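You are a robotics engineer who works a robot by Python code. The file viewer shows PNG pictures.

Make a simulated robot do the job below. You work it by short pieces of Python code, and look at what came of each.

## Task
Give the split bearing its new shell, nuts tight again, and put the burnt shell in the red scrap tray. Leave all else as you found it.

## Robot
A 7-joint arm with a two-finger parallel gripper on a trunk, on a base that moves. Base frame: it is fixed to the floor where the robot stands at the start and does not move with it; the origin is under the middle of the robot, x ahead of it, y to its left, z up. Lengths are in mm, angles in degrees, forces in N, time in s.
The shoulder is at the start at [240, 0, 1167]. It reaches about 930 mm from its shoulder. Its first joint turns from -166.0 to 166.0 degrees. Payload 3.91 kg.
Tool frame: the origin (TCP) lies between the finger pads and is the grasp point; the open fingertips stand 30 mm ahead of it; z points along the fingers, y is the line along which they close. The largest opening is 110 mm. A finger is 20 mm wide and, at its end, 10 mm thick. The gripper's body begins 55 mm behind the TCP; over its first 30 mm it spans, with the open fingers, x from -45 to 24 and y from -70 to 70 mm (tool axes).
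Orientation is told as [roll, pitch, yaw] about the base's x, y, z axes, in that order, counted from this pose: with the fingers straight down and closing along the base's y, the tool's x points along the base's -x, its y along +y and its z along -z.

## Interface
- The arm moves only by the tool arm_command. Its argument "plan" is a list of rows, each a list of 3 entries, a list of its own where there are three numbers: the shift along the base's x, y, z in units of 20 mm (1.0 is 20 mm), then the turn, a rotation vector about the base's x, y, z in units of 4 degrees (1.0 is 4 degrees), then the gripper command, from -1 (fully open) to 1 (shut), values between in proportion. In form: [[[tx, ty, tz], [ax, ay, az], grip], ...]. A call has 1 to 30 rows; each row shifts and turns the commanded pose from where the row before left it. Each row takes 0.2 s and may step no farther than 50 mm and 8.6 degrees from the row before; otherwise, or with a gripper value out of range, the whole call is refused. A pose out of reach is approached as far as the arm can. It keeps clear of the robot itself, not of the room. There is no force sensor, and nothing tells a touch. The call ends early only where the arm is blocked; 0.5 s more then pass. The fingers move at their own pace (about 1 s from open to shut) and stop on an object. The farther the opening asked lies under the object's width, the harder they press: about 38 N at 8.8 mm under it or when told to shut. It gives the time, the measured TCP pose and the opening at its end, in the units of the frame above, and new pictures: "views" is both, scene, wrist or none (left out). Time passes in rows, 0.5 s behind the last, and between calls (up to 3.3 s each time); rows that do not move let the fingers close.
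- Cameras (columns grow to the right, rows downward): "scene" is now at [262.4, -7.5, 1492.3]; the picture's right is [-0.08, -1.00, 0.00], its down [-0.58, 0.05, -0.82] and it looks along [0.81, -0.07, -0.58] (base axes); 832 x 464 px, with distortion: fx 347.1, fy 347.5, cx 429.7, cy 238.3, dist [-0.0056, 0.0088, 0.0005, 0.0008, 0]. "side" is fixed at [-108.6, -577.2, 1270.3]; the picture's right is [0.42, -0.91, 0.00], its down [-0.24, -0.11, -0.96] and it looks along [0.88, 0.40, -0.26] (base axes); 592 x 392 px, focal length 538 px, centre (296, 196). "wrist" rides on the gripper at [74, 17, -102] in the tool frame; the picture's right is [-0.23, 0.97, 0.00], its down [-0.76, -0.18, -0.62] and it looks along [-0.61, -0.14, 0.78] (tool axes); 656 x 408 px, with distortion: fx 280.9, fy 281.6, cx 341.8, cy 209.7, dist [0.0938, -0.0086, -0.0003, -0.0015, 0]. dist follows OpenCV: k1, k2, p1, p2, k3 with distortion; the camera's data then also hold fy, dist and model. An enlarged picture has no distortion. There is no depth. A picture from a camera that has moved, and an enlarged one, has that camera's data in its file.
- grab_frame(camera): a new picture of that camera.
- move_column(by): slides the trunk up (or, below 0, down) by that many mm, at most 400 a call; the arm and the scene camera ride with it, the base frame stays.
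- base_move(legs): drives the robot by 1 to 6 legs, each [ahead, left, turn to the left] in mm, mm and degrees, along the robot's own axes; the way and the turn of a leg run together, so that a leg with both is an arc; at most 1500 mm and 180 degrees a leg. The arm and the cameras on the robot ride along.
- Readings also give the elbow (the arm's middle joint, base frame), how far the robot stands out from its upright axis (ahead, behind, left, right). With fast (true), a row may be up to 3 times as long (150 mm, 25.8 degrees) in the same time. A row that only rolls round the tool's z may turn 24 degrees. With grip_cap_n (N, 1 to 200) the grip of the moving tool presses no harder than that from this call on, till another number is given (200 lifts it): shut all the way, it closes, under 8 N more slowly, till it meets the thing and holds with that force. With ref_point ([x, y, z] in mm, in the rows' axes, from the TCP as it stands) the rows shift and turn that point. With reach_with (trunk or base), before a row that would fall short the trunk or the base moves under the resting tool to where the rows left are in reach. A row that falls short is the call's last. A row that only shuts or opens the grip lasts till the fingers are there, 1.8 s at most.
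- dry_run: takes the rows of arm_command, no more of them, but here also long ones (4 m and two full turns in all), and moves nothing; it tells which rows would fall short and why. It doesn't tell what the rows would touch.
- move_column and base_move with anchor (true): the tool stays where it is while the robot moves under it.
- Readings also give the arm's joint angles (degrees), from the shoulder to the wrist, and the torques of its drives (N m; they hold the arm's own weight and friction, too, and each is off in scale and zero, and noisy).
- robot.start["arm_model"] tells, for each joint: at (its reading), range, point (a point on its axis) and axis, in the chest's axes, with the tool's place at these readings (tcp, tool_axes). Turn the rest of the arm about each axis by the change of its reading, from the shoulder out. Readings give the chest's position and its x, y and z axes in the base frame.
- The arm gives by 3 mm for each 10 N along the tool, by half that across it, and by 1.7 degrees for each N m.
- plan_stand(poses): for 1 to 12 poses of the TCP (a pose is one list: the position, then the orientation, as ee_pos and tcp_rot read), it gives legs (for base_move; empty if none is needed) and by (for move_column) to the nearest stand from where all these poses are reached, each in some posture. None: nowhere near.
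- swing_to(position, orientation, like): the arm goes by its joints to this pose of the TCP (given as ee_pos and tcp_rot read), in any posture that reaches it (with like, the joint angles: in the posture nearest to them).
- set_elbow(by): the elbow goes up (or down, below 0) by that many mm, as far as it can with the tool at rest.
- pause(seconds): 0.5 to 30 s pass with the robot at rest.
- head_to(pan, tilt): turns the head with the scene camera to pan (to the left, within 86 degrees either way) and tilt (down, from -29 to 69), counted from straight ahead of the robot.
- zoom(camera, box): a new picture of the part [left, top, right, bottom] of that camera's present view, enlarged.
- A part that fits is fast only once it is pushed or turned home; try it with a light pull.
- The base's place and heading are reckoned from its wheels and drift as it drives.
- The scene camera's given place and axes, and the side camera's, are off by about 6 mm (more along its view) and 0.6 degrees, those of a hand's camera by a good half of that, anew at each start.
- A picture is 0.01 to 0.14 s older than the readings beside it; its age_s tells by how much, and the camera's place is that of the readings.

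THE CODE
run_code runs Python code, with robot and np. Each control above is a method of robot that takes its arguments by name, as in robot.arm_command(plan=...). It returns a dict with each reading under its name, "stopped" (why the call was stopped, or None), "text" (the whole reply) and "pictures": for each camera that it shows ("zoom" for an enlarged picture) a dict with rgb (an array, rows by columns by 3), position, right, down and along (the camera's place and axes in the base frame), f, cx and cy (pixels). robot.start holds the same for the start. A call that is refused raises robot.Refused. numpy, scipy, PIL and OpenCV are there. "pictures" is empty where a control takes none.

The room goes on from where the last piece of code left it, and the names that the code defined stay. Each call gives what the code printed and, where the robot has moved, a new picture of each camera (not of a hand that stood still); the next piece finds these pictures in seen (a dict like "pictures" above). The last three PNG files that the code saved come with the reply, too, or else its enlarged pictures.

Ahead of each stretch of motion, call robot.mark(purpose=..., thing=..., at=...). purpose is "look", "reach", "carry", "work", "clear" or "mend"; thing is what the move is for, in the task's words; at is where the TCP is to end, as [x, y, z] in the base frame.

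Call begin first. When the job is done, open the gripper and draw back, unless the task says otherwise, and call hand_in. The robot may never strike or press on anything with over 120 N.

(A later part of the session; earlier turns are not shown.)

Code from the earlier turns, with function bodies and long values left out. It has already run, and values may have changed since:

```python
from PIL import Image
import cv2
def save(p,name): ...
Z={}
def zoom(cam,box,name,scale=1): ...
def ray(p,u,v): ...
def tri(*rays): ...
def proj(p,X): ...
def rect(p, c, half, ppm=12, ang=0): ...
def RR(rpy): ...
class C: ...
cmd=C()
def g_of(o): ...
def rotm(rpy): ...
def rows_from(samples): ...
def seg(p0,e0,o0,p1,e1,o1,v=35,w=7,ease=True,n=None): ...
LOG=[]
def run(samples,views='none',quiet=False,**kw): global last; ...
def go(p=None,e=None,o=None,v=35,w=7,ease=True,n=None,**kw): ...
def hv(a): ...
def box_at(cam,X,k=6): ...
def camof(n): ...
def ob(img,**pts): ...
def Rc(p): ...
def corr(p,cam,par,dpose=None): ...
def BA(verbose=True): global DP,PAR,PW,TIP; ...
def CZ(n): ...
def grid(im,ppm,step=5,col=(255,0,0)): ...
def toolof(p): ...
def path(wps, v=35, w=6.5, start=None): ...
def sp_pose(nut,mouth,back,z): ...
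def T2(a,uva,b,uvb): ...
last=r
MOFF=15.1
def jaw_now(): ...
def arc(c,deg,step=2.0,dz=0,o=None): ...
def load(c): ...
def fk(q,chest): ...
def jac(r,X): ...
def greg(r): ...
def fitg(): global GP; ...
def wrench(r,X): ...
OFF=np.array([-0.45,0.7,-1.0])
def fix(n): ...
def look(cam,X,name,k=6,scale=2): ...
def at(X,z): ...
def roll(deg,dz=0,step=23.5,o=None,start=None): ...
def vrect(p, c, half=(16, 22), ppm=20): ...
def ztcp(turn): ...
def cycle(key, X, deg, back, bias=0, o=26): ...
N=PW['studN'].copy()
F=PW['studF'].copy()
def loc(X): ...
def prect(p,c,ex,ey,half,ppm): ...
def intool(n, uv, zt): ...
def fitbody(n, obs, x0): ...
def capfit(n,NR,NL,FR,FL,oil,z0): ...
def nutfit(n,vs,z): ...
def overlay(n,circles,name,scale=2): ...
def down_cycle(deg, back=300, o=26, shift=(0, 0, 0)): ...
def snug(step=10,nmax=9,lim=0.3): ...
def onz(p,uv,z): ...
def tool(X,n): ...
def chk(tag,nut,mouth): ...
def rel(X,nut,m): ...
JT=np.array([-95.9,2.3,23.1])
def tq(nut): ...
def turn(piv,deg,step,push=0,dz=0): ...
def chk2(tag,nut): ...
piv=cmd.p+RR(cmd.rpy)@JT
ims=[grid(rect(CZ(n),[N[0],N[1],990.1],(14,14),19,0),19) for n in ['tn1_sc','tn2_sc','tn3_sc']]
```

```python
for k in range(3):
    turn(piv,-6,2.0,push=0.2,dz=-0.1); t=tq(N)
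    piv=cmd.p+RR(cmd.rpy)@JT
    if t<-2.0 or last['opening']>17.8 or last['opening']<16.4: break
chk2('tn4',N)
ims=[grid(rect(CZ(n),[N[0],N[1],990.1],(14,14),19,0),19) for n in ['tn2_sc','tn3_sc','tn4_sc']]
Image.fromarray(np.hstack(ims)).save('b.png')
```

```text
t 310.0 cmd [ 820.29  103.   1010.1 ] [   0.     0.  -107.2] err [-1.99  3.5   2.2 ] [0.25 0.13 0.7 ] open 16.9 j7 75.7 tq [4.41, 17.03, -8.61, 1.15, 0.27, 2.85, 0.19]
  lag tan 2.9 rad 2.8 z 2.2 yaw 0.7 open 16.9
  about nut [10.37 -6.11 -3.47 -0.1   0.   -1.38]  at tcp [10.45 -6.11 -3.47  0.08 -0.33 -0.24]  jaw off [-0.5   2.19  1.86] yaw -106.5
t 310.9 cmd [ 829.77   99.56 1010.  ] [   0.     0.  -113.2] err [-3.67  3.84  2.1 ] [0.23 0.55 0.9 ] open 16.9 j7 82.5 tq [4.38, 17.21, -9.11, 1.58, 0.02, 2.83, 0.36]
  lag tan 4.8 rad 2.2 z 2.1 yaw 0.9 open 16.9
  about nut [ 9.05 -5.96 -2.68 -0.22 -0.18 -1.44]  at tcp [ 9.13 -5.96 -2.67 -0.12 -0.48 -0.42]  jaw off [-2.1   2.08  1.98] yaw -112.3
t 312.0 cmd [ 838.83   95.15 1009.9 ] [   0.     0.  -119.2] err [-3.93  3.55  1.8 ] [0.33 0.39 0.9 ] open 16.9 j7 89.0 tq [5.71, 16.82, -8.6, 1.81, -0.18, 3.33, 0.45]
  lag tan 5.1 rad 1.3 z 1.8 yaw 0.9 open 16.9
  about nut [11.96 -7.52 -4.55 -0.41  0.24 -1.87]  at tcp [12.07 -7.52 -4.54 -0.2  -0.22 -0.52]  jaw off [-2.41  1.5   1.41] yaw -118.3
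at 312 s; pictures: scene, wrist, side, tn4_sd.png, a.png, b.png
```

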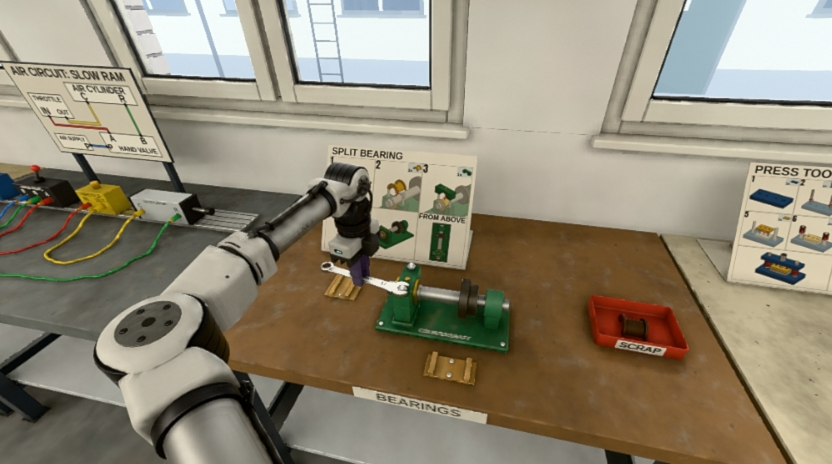

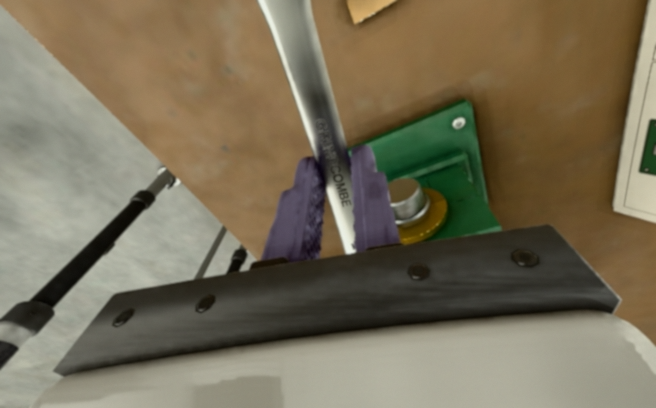

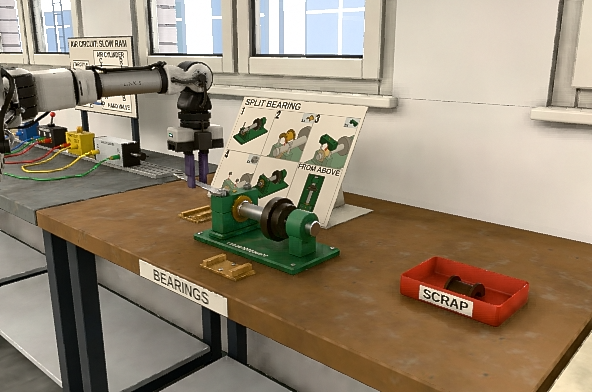

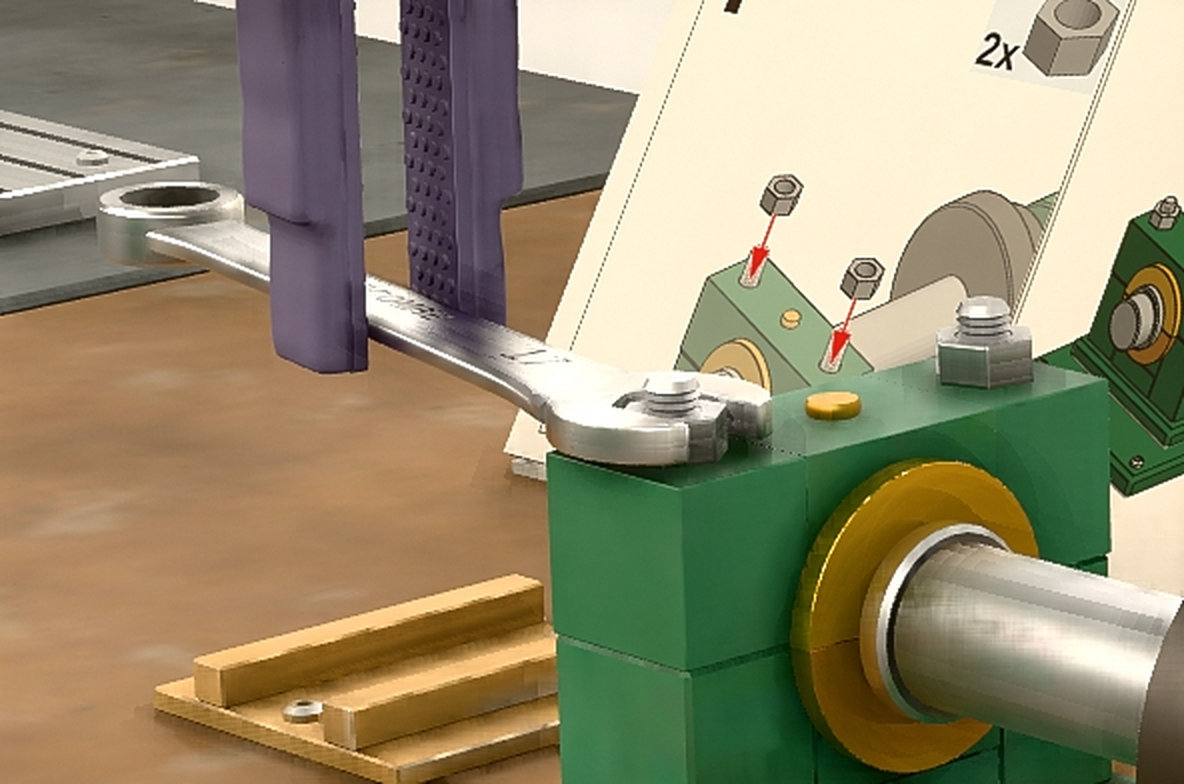

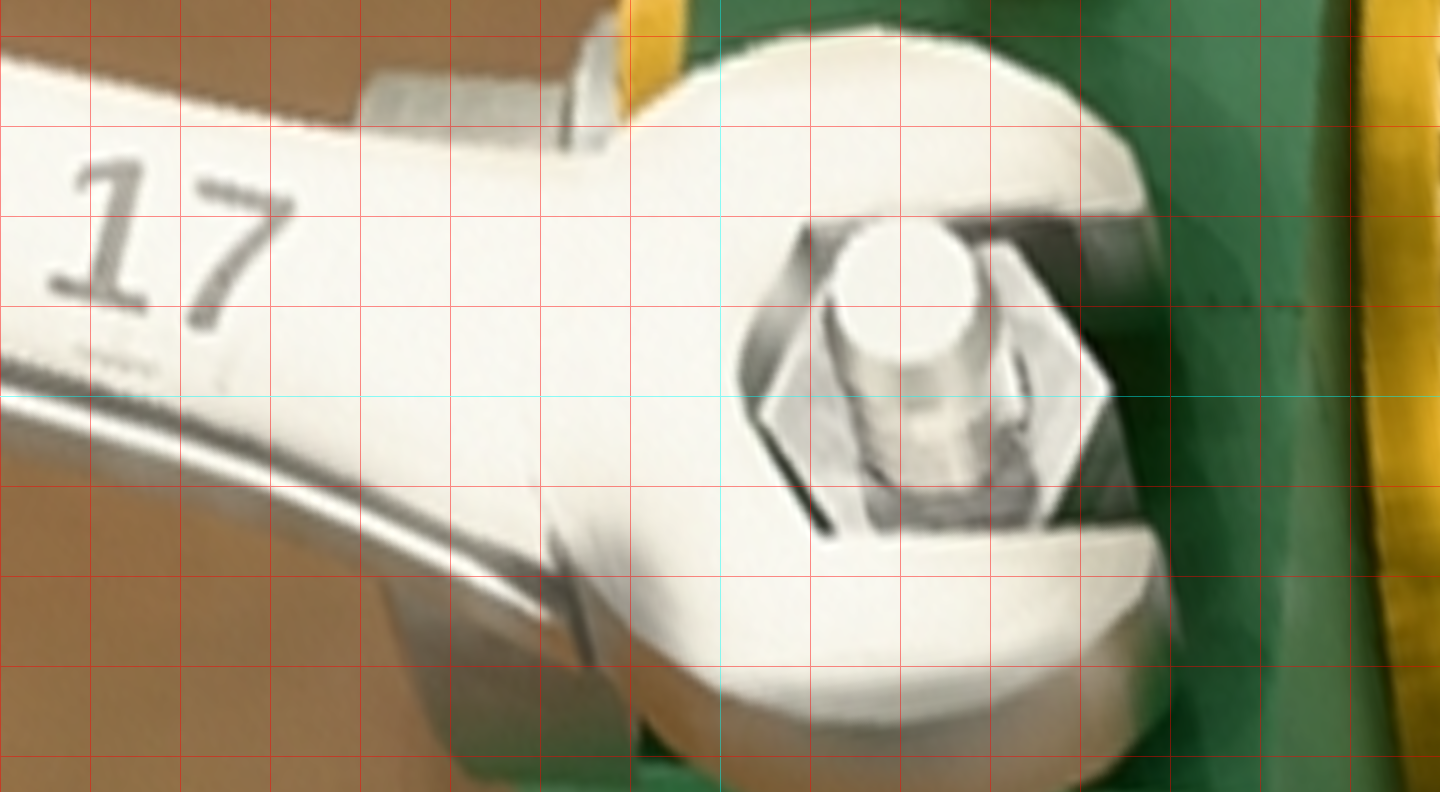

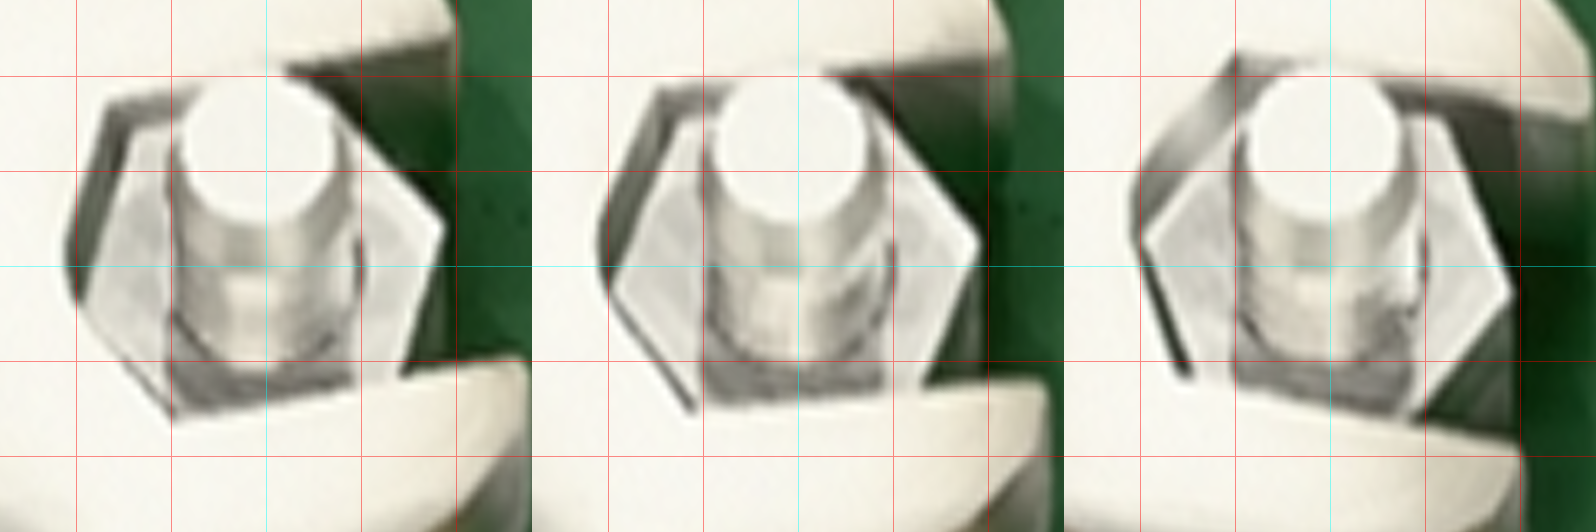

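```python
for n in ['j_w','j_w2','k_w','m_w','Fsnug_w','Nsnug_w','j_sd','sd2','sd3','c_sd','f_sd','g_sd','h_sd','i_sd','tn0_sd']:
    p=Z[n]; print(n,p['ee'],p['rot'],p['rgb'].shape,round(p['f']),p.get('open'))
ims=[Z[n]['rgb'] for n in ['j_w','j_w2','k_w','m_w']]
h=min(i.shape[0] for i in ims); w=min(i.shape[1] for i in ims); ims=[i[:h,:w] for i in ims]
Image.fromarray(np.vstack([np.hstack(ims[:2]),np.hstack(ims[2:])])).save('a.png')
```

```text
j_w [ 792.78   12.47 1029.91] [   0.      0.   -156.84] (412, 656, 3) 853 30.0
j_w2 [ 792.78   12.47 1029.91] [   0.      0.   -156.84] (412, 656, 3) 874 30.0
k_w [ 793.64   12.21 1022.82] [  -0.04   -0.08 -191.84] (412, 656, 3) 1132 16.0
m_w [ 864.88   -9.28 1029.55] [  -0.04   -0.12 -162.9 ] (412, 656, 3) 1132 27.2
Fsnug_w [ 864.49   -9.78 1013.75] [  -0.04    0.   -155.08] (412, 656, 3) 1403 28.0
Nsnug_w [ 793.47   11.43 1012.5 ] [   0.      0.04 -187.  ] (412, 656, 3) 1697 28.2
j_sd [ 792.78   12.47 1029.91] [   0.      0.   -156.84] (392, 592, 3) 3220 30.0
sd2 [ 595.48  402.2  1171.18] [ 0.    0.04 -0.04] (392, 592, 3) 3198 110.0
sd3 [ 595.48  402.2  1171.18] [ 0.    0.04 -0.04] (392, 592, 3) 3198 110.0
c_sd [ 787.24  134.87 1009.61] [  0.04  -0.08 -92.1 ] (392, 592, 3) 3220 17.2
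f_sd [672.38 -71.19 924.91] [   0.      0.   -108.26] (392, 592, 3) 3220 17.2
g_sd [ 775.29  106.52 1010.59] [  0.     0.04 -80.18] (392, 592, 3) 3220 17.2
h_sd [ 860.74  112.81 1010.89] [ -0.12  -0.04 -92.06] (392, 592, 3) 3248 17.2
i_sd [671.5  -72.72 920.51] [   0.     -0.04 -107.34] (392, 592, 3) 3248 17.3
tn0_sd [ 762.05  129.71 1010.5 ] [ -0.04   0.   -79.28] (392, 592, 3) 3198 17.0
at 312 s; pictures: a.png
```

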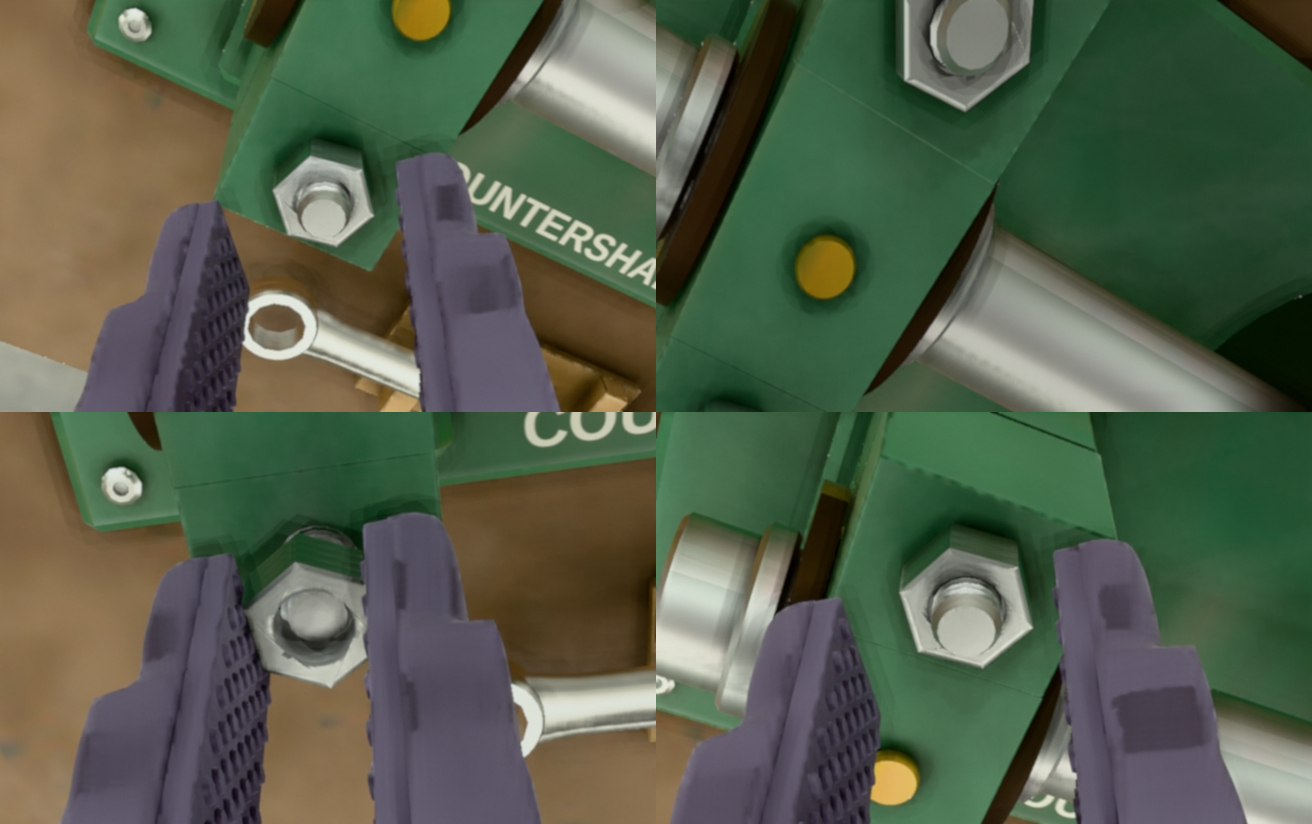

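```python
def sview(n,X,half=(13,12),ppm=20):
    p=CZ(n); d=np.array(X)-p['position']; d/=np.linalg.norm(d); r=np.cross(d,[0,0,1]); r/=np.linalg.norm(r); dn=np.cross(d,r)
    H=int(2*half[1]*ppm);W=int(2*half[0]*ppm); vv,uu=np.mgrid[0:H,0:W]
    Q=np.array(X)[None,None]+((uu+0.5-W/2)/ppm)[...,None]*r+((vv+0.5-H/2)/ppm)[...,None]*dn
    D=Q-p['position']; z=D@p['along']; mu=p['cx']+p['f']*(D@p['right'])/z; mv=p['cy']+p['f']*(D@p['down'])/z
    im=cv2.remap(p['rgb'],(mu-0.5).astype(np.float32),(mv-0.5).astype(np.float32),cv2.INTER_CUBIC)
    return im,(lambda Y:np.array([W/2+ppm*(np.array(Y)-X)@r,H/2+ppm*(np.array(Y)-X)@dn]))
def ov(n,nut,head,zt=989.9):
    X=np.array([nut[0],nut[1],989.]); im,f=sview(n,X); im=im.copy()
    for k in range(6):
        for z in (zt,zt-8):
            q=f(np.array([nut[0],nut[1],z])+9.7*hv(head+60*k)); cv2.circle(im,(int(round(q[0]*16)),int(round(q[1]*16))),32,(255,0,0),-1,cv2.LINE_AA,4)
    cv2.putText(im,n,(5,20),0,0.7,(255,0,0),2); return im
r1=np.hstack([ov('sd2',N,-76.6),ov('c_sd',N,-76.6),ov('tn0_sd',N,-64.1)])
r2=np.hstack([ov('sd2',F,-76.6),ov('g_sd',F,-76.6),ov('tn0_sd',F,-87.5)])
Image.fromarray(np.vstack([r1,r2])).save('a.png')
```

```text
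at 312 s; pictures: a.png
```

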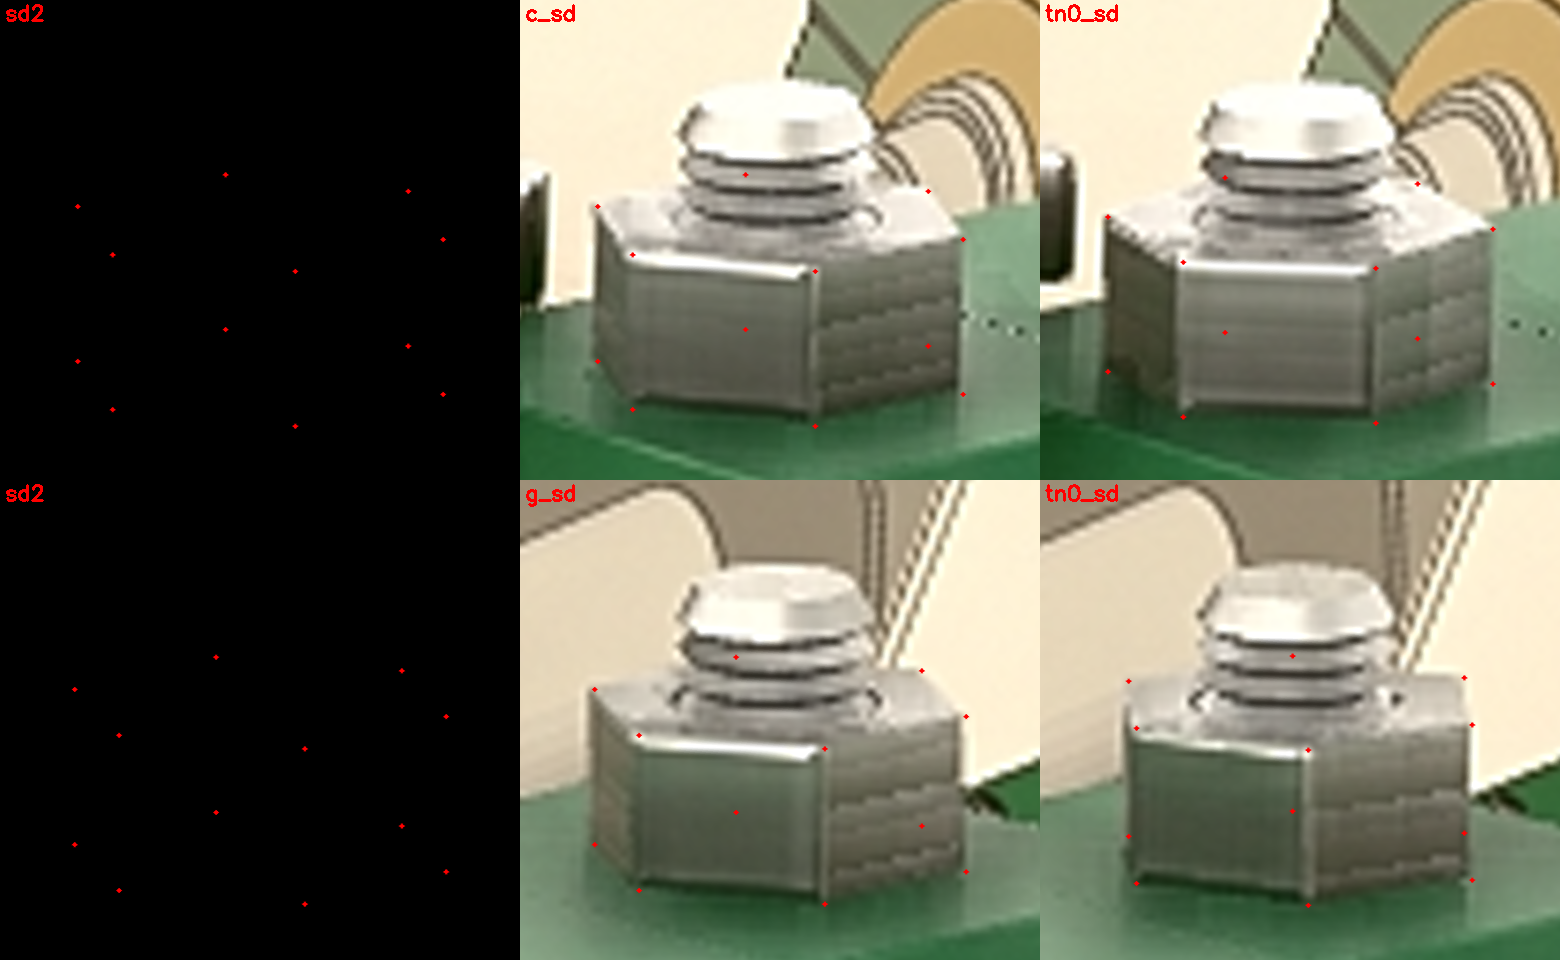

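```python
mF=-87.5; MO2=15.7
def spp(nut,mouth,back,z,mo):
    yaw=mouth-mo; J=np.array([nut[0],nut[1],z])-back*hv(mouth)
    return J-RR([0,0,yaw])@JT-OFF,np.array([0,0,yaw])
mE=-98.6
p0,e0_=spp(N,mE,1.2,987.3,MO2); p1,_=spp(N,mE,22,987.8,MO2)
p3,e3=spp(F,mF,27,987.2,MO2)
p2=(p1+p3)/2+[-6,13,4]; e2=(e0_+e3)/2
print(cmd.p,cmd.rpy,p0,e0_,p1,p2,p3,e3)
robot.mark(purpose='carry',thing='spanner to the far nut',at=[float(v) for v in p3+OFF])
S=seg(cmd.p,cmd.rpy,0,p0,e0_,0,n=3)
S+=path([(p1,e0_,0,5),(p2,e2,0,14),(p3,e3,0,12)],start=(p0,e0_,0))
for s in S: print(np.round(s[0],1),np.round(s[1][2],1),np.round(s[0]+OFF+RR(s[1])@JT,1))
```

```text
[ 838.83   95.15 1009.9 ] [   0.     0.  -119.2] [ 831.71  100.64 1011.4 ] [   0.     0.  -114.3] [ 834.82  121.21 1011.9 ] [ 853.24  128.98 1015.6 ] [ 883.65  110.76 1011.3 ] [   0.     0.  -103.2]
[ 836.8   96.7 1010.3] -117.8 [793.7  11.5 986.2]
[ 833.8   99.1 1011. ] -115.7 [793.8  12.4 986.9]
[ 831.7  100.6 1011.4] -114.3 [793.9  13.  987.3]
[ 831.8  104.2 1011.4] -114.3 [794.   16.6 987.3]
[ 832.1  108.6 1011.5] -114.3 [794.3  20.9 987.4]
[ 832.9  113.6 1011.6] -114.3 [795.1  26.  987.5]
[ 834.2  119.1 1011.8] -114.3 [796.4  31.4 987.7]
[ 841.6  125.7 1013.6] -112.2 [807.   36.8 989.5]
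[ 856.7  128.8 1015.6] -108.0 [828.9  37.6 991.5]
[ 867.7  125.9 1015.2] -105.6 [843.8  33.6 991.1]
[ 876.8  119.5 1013.7] -103.9 [855.5  26.6 989.6]
[ 883.7  110.8 1011.3] -103.2 [863.5  17.6 987.2]
at 312 s; pictures: none, as the robot has not moved
```

```python
S=seg(cmd.p,cmd.rpy,0,p0,e0_,0,n=3)
S+=[(p0+(p1-p0)*t,e0_,0) for t in (0.12,0.32,0.6,1.0)]
S+=path([(p2,e2,0,12),(p3+[-1,4,2],e3,0,12),(p3,e3,0,4)],start=(p1,e0_,0))
for s in S: print(np.round(s[0]+OFF+RR(s[1])@JT,1))
run(S)
chk('tf0',F,mF)
```

```text
[793.7  11.5 986.2]
[793.8  12.4 986.9]
[793.9  13.  987.3]
[794.3  15.5 987.4]
[794.9  19.6 987.5]
[795.8  25.3 987.6]
[797.   33.6 987.8]
[809.8  37.1 990.2]
[824.7  38.1 991.5]
[843.1  32.8 991. ]
[858.9  24.9 989.9]
[863.   20.1 988.7]
[863.5  17.6 987.2]
t 315.0 cmd [ 883.65  110.76 1011.3 ] [   0.     0.  -103.2] err [-1.25  0.34 -0.2 ] [ 0.1  -0.02 -0.3 ] open 17.0 j7 82.2 tq [-0.74, 21.47, -6.95, 1.03, -0.01, 0.15, -0.11]
jaw [862.26  17.35 987.83] rel -26.84213649526852 -1.290791452457022
at 315 s; pictures: scene, wrist, side, tf0_sc.png, tf0_sd.png, a.png
```

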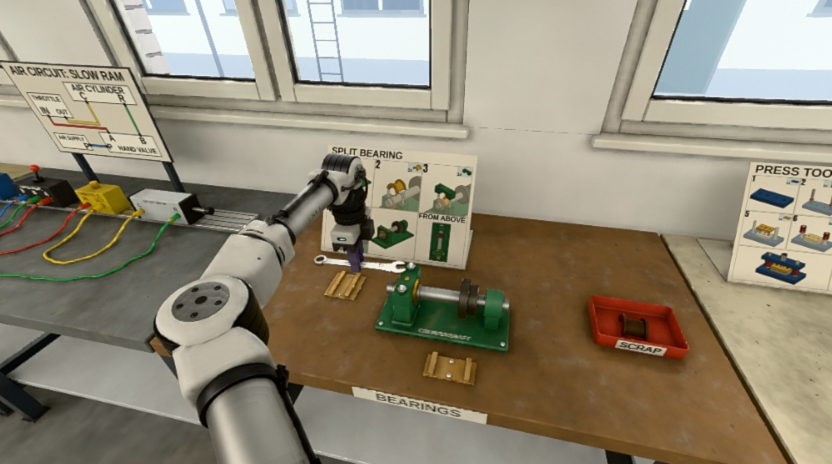

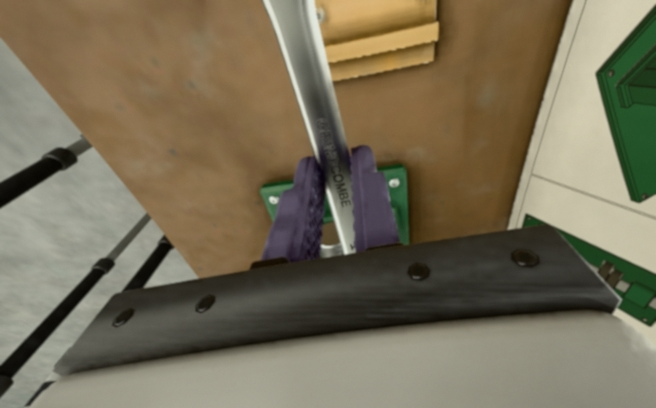

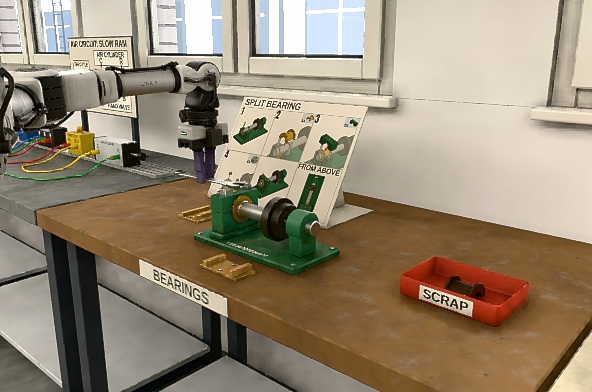

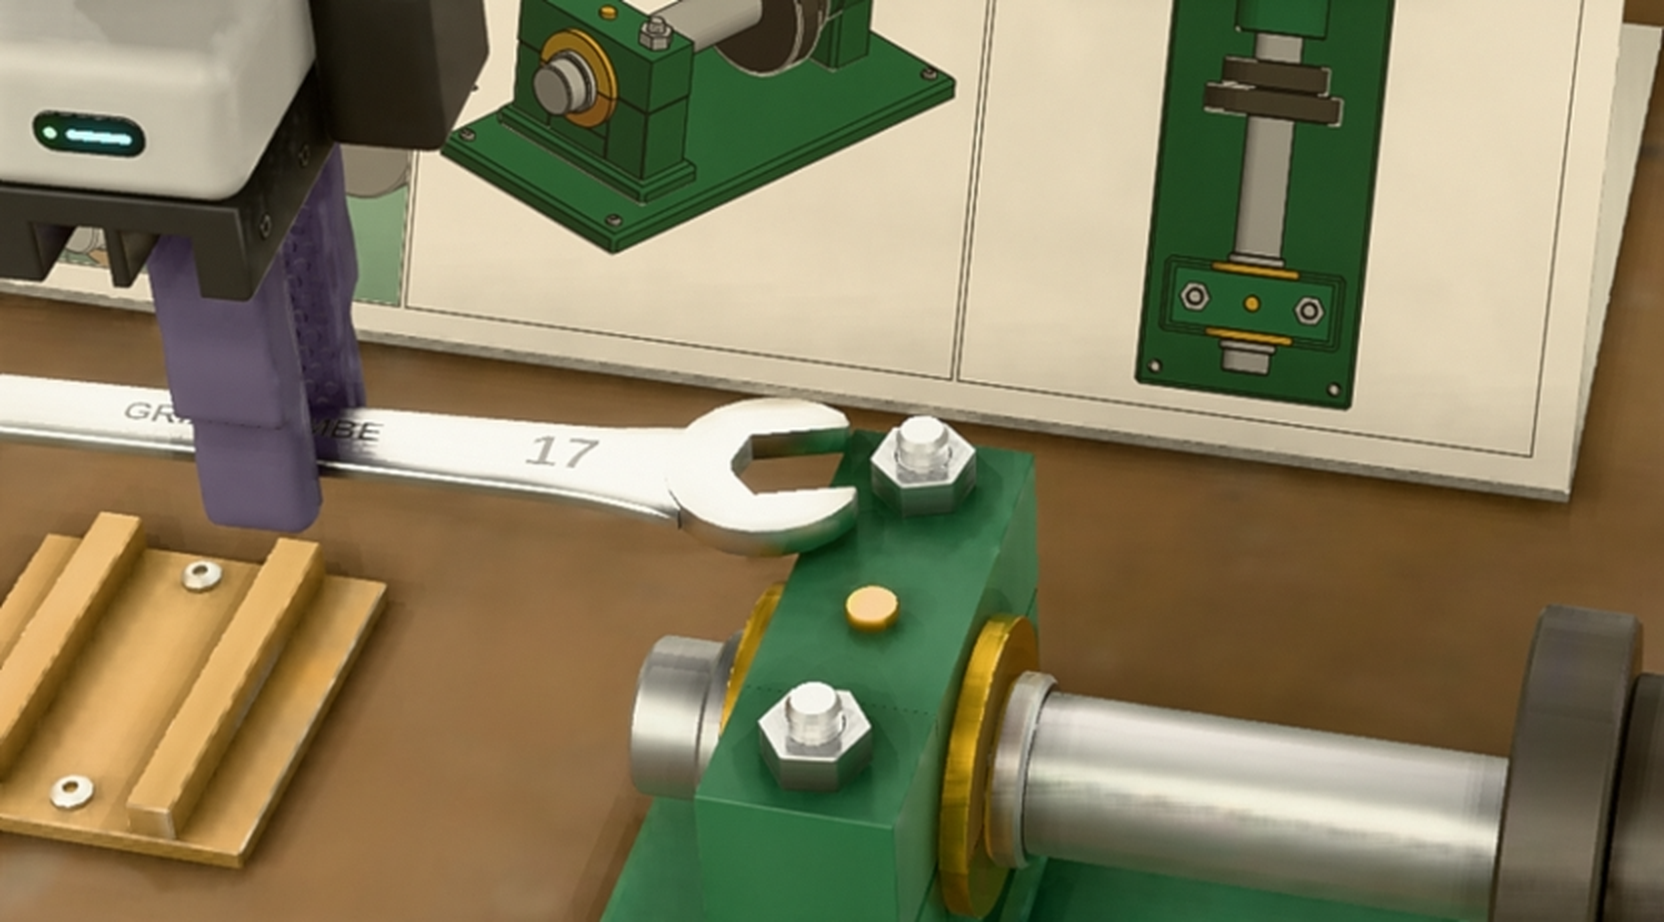

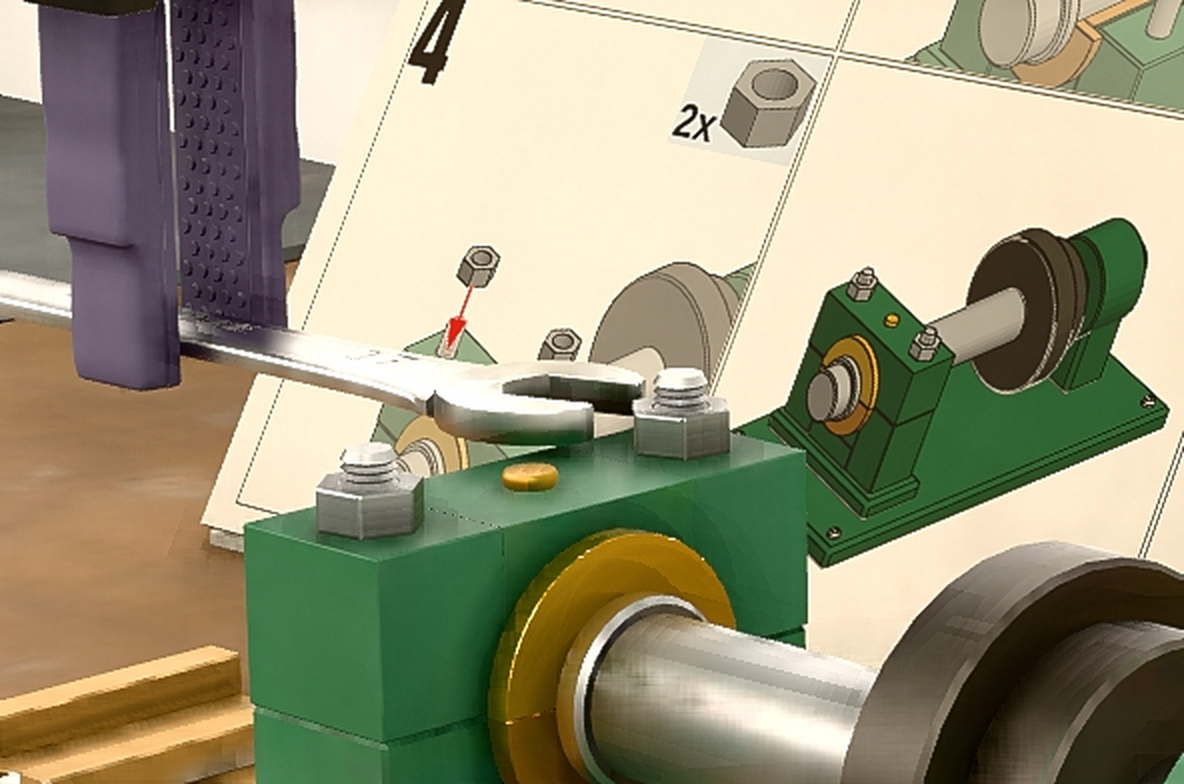

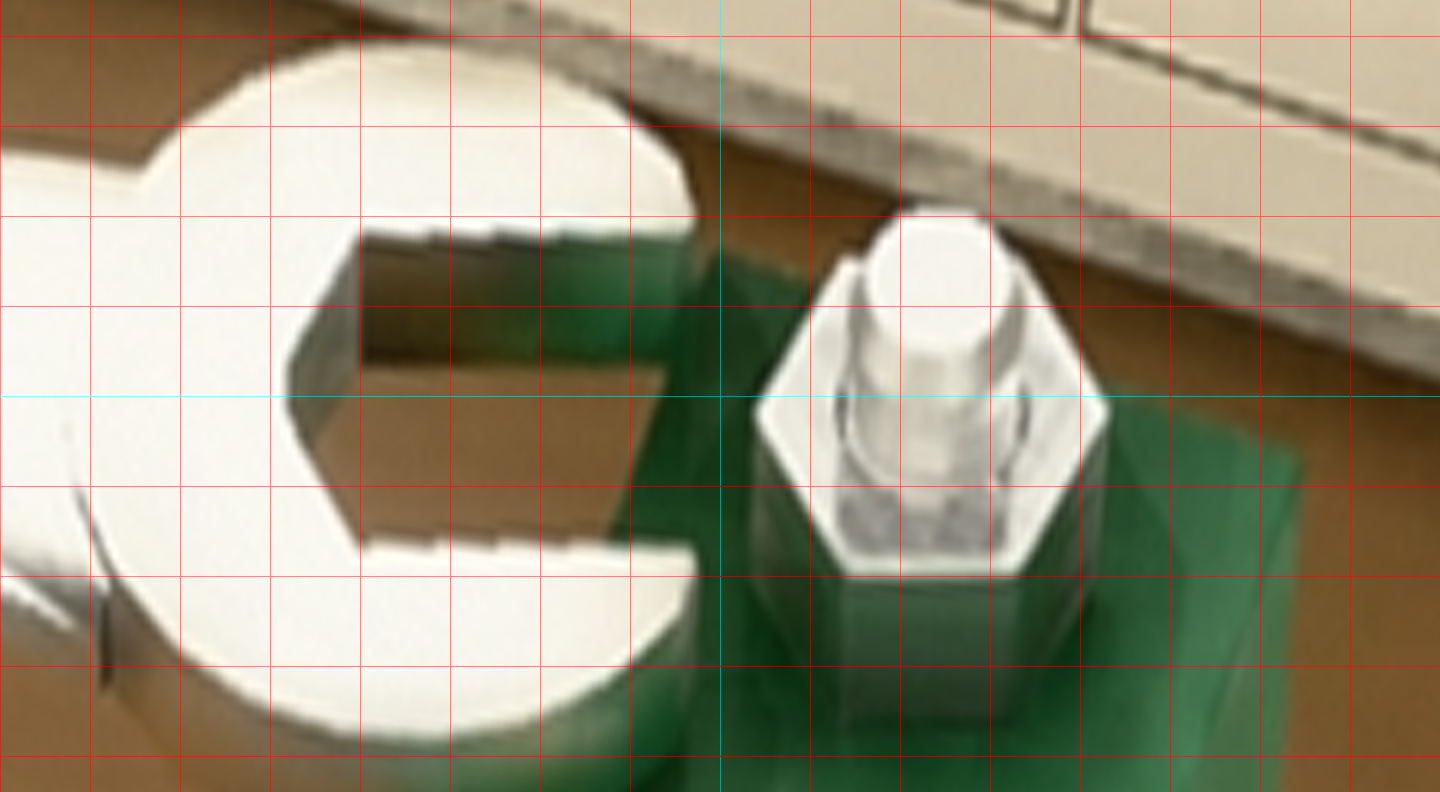

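```python
for nm,a,b in [('far tip',(848,426),(641,383)),('near tip',(854,487),(590,403)),('far corner',(750,434),(550,374)),('nut vx left',(901,486),(638,415)),('nut vx right',(951,484),(684,420)),('stud top',(924,431),(681,374))]:
    x=T2('tf0_sc',a,'tf0_sd',b); print(nm,x,rel(x,F,mF),tool(x,'tf0_sc'))
im=Image.fromarray(Z['tf0_sd']['rgb']).crop((200,165,400,245)).resize((1600,640),Image.BICUBIC); im.save('a.png')
Image.fromarray(grid(rect(CZ('tf0_sc'),[N[0],N[1],990.1],(14,14),19,0),19)).save('b.png')
```

```text
far tip [873.45   4.5  990.59   0.25] [-13.52   9.33 990.59] [-106.18   15.36   19.87]
near tip [854.5    3.86 991.32   0.  ] [-13.7   -9.63 991.32] [-111.17   -2.93   19.14]
far corner [872.32  23.06 990.7    0.09] [-32.11   9.01 990.7 ] [-88.38   9.98  19.78]
nut vx left [856.35  -4.9  989.51   0.14] [ -4.86  -8.17 989.51] [-119.27    0.89   20.94]
nut vx right [856.38 -14.3  989.48   0.31] [  4.52  -8.55 989.48] [-128.41    3.08   20.97]
stud top [864.04  -9.64 995.99   0.07] [  0.2   -0.69 995.99] [-122.1     9.47   14.47]
at 315 s; pictures: a.png, b.png
```

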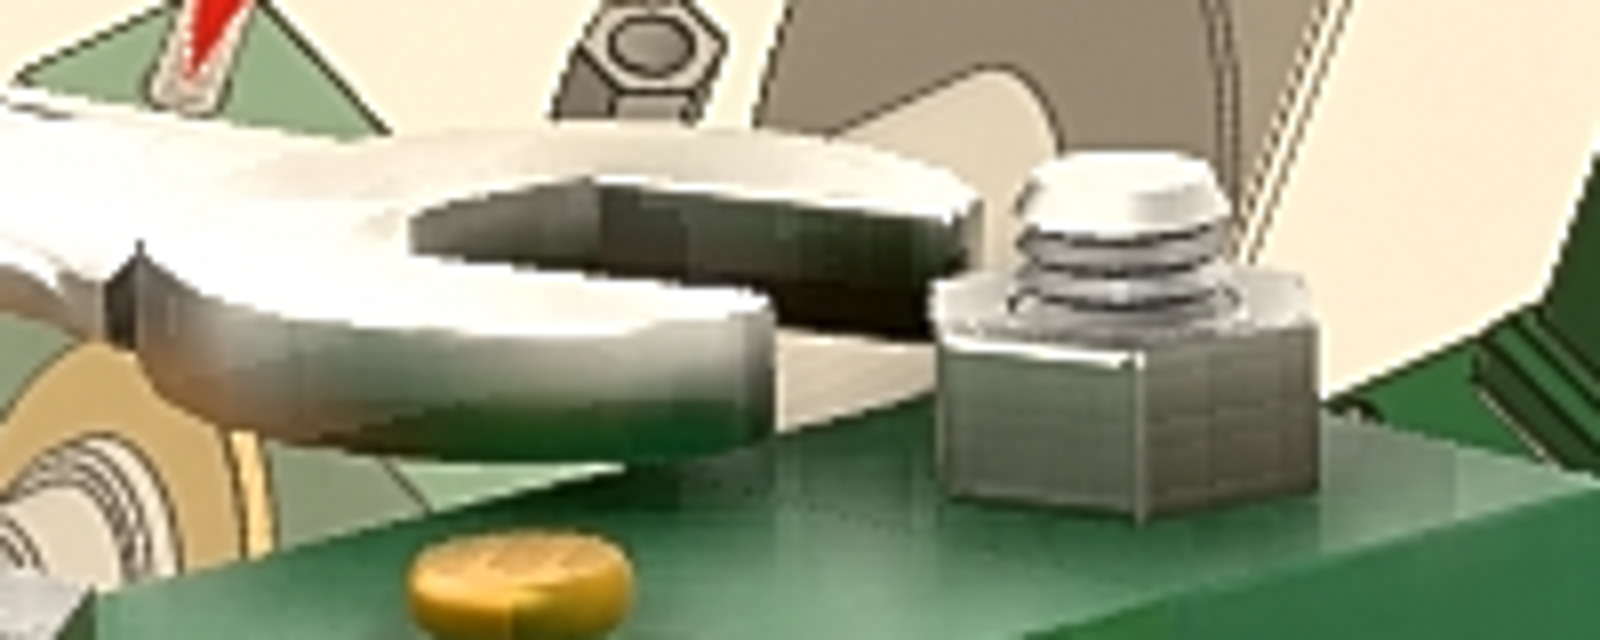

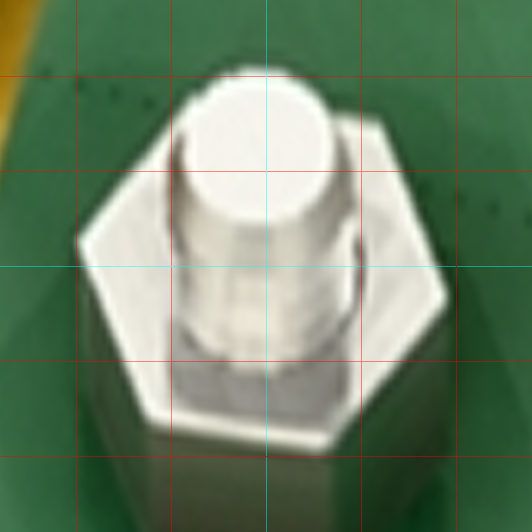

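```python
pin=cmd.p+26.8*hv(mF)+[0,0,-0.5]-0.2*hv(mF+90)
robot.mark(purpose='work',thing='far nut: set the spanner on and tighten',at=[float(v) for v in pin+OFF])
go(pin,v=4.5)
chk2('tf1',F); tq(F)
```

```text
t 317.1 cmd [ 884.62   83.97 1010.8 ] [   0.     0.  -103.2] err [-0.22  1.13  0.5 ] [ 0.1  -0.02 -0.4 ] open 17.0 j7 79.6 tq [-0.39, 21.41, -6.92, 0.89, -0.09, 0.27, -0.09]
  about nut [-0.19 -0.23  1.73  0.06 -0.15  0.04]  at tcp [-0.2  -0.23  1.73 -0.11 -0.11  0.03]  jaw off [-0.62  0.8   1.03] yaw -103.6
at 317 s; pictures: scene, wrist, side, tf1_sd.png, a.png
```

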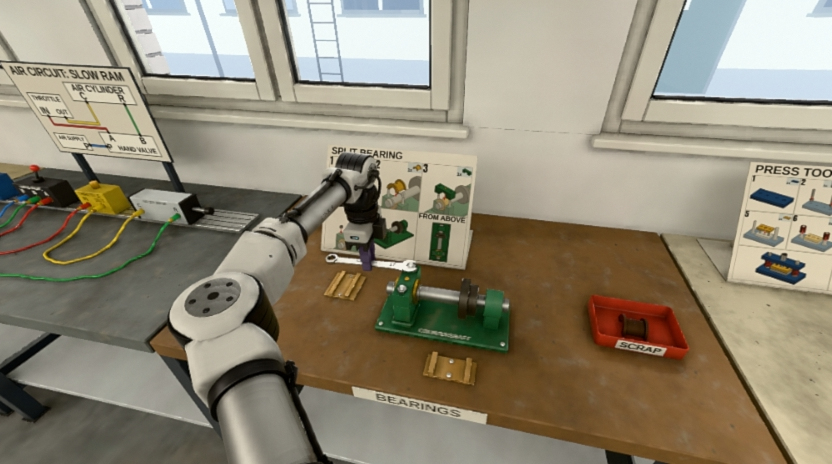

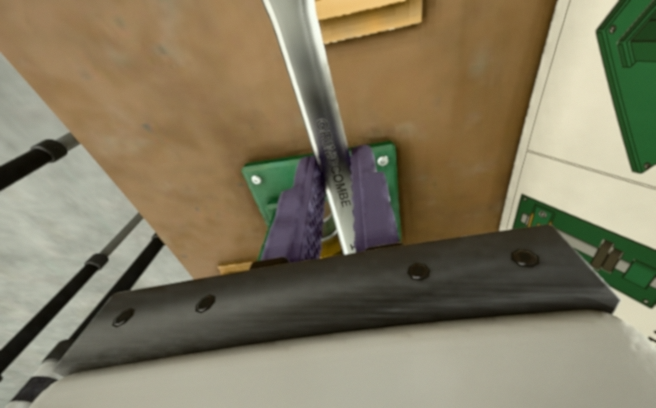

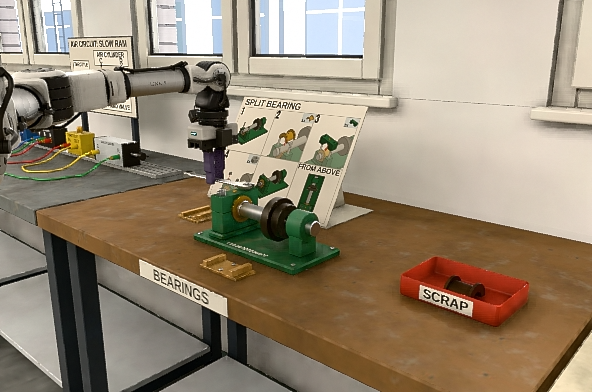

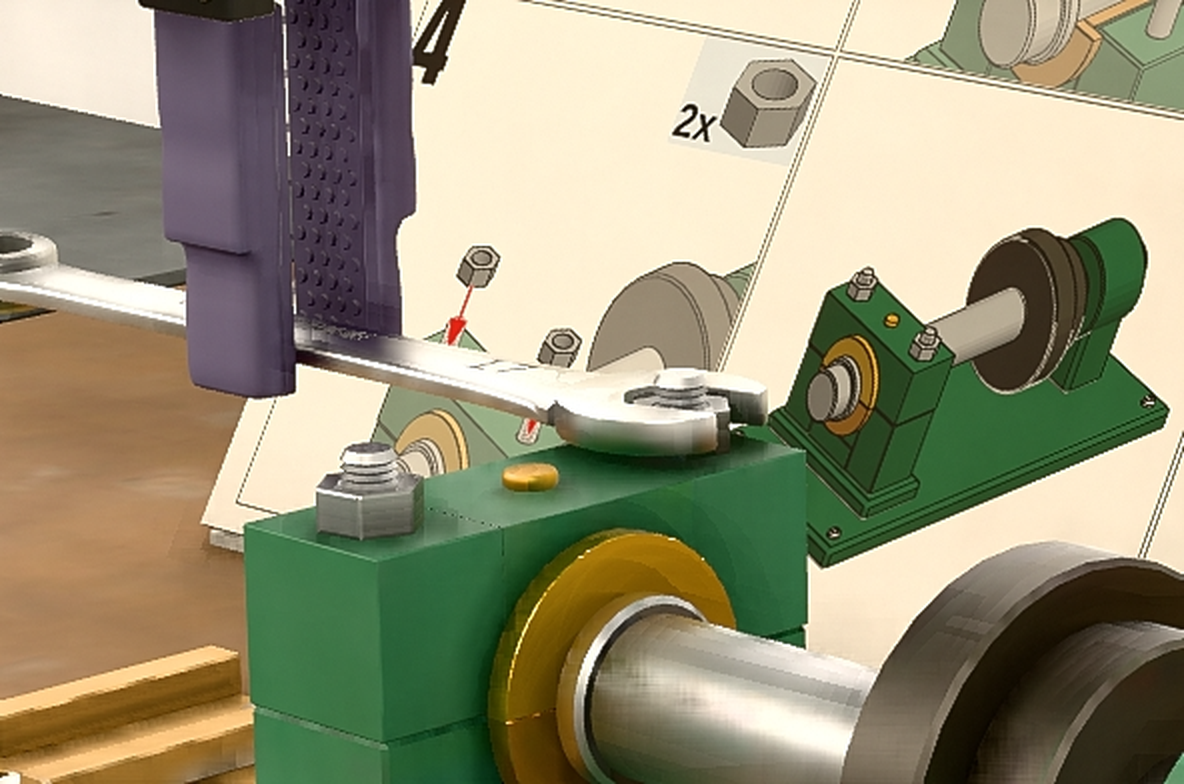

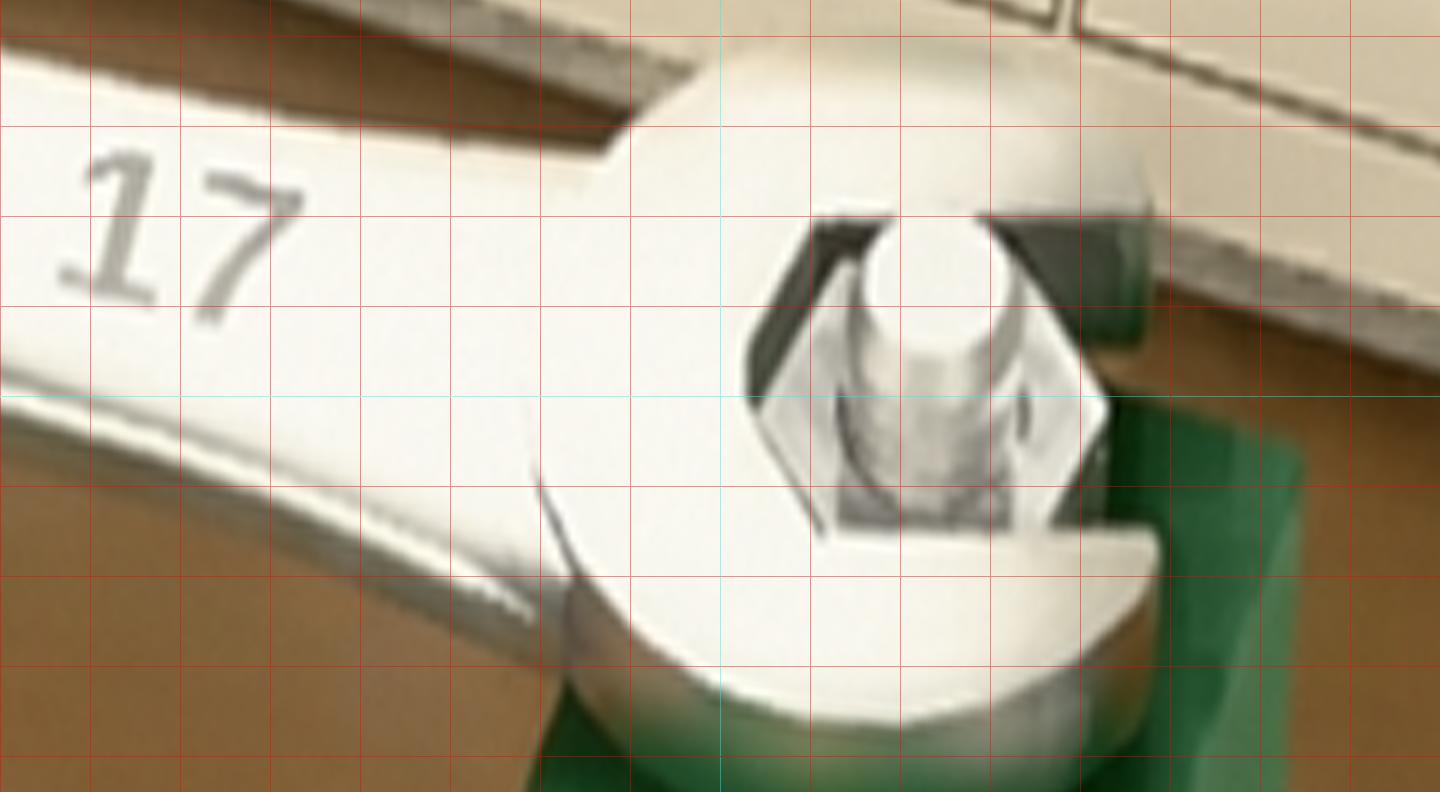

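```python
piv=cmd.p+RR(cmd.rpy)@JT
S=arc(piv,-32,2.7); out=[]
for i,(p,e,o) in enumerate(S):
    out.append((p+1.6*min(1,(i+1)/6)*hv(e[2]+MOFF)+[0,0,-1.3*min(1,(i+1)/2)],e,o))
run(out); load(piv); t=tq(F)
piv=cmd.p+RR(cmd.rpy)@JT
if t>-1.8 and 16.4<last['opening']<17.8:
    turn(piv,-8,2.0,push=0.3); tq(F)
piv=cmd.p+RR(cmd.rpy)@JT
chk2('tf2',F)
ims=[grid(rect(CZ(n),[F[0],F[1],989.8],(14,14),19,0),19) for n in ['tf1_sc','tf2_sc']]
Image.fromarray(np.hstack(ims)).save('b.png')
```

```text
t 319.8 cmd [ 930.59   57.91 1009.5 ] [   0.     0.  -135.2] err [-3.19  7.19  1.2 ] [0.28 0.14 1.4 ] open 17.0 j7 116.7 tq [6.98, 21.19, -6.58, 4.26, -1.18, 2.08, 0.48]
  lag tan 7.3 rad 3.0 z 1.2 yaw 1.4 open 17.0
  about nut [ 6.6  -9.43 -1.73  0.32  0.11 -1.61]  at tcp [ 6.85 -9.42 -1.71  0.22 -0.1  -0.53]  jaw off [-2.09  3.81  0.42] yaw -133.8
t 320.9 cmd [ 939.39   47.75 1009.5 ] [   0.     0.  -143.2] err [-2.79  7.45  1.7 ] [0.18 0.26 1.7 ] open 17.1 j7 126.3 tq [7.99, 21.64, -6.31, 4.57, -1.59, 2.01, 0.67]
  lag tan 7.6 rad 2.4 z 1.7 yaw 1.7 open 17.1
  about nut [ 10.91 -10.2   -1.13   0.25   1.21  -2.16]  at tcp [ 11.37 -10.19  -1.11   0.08   0.96  -0.72]  jaw off [-1.85  3.18  1.26] yaw -141.5
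at 321 s; pictures: scene, wrist, side, tf2_sd.png, a.png, b.png
```

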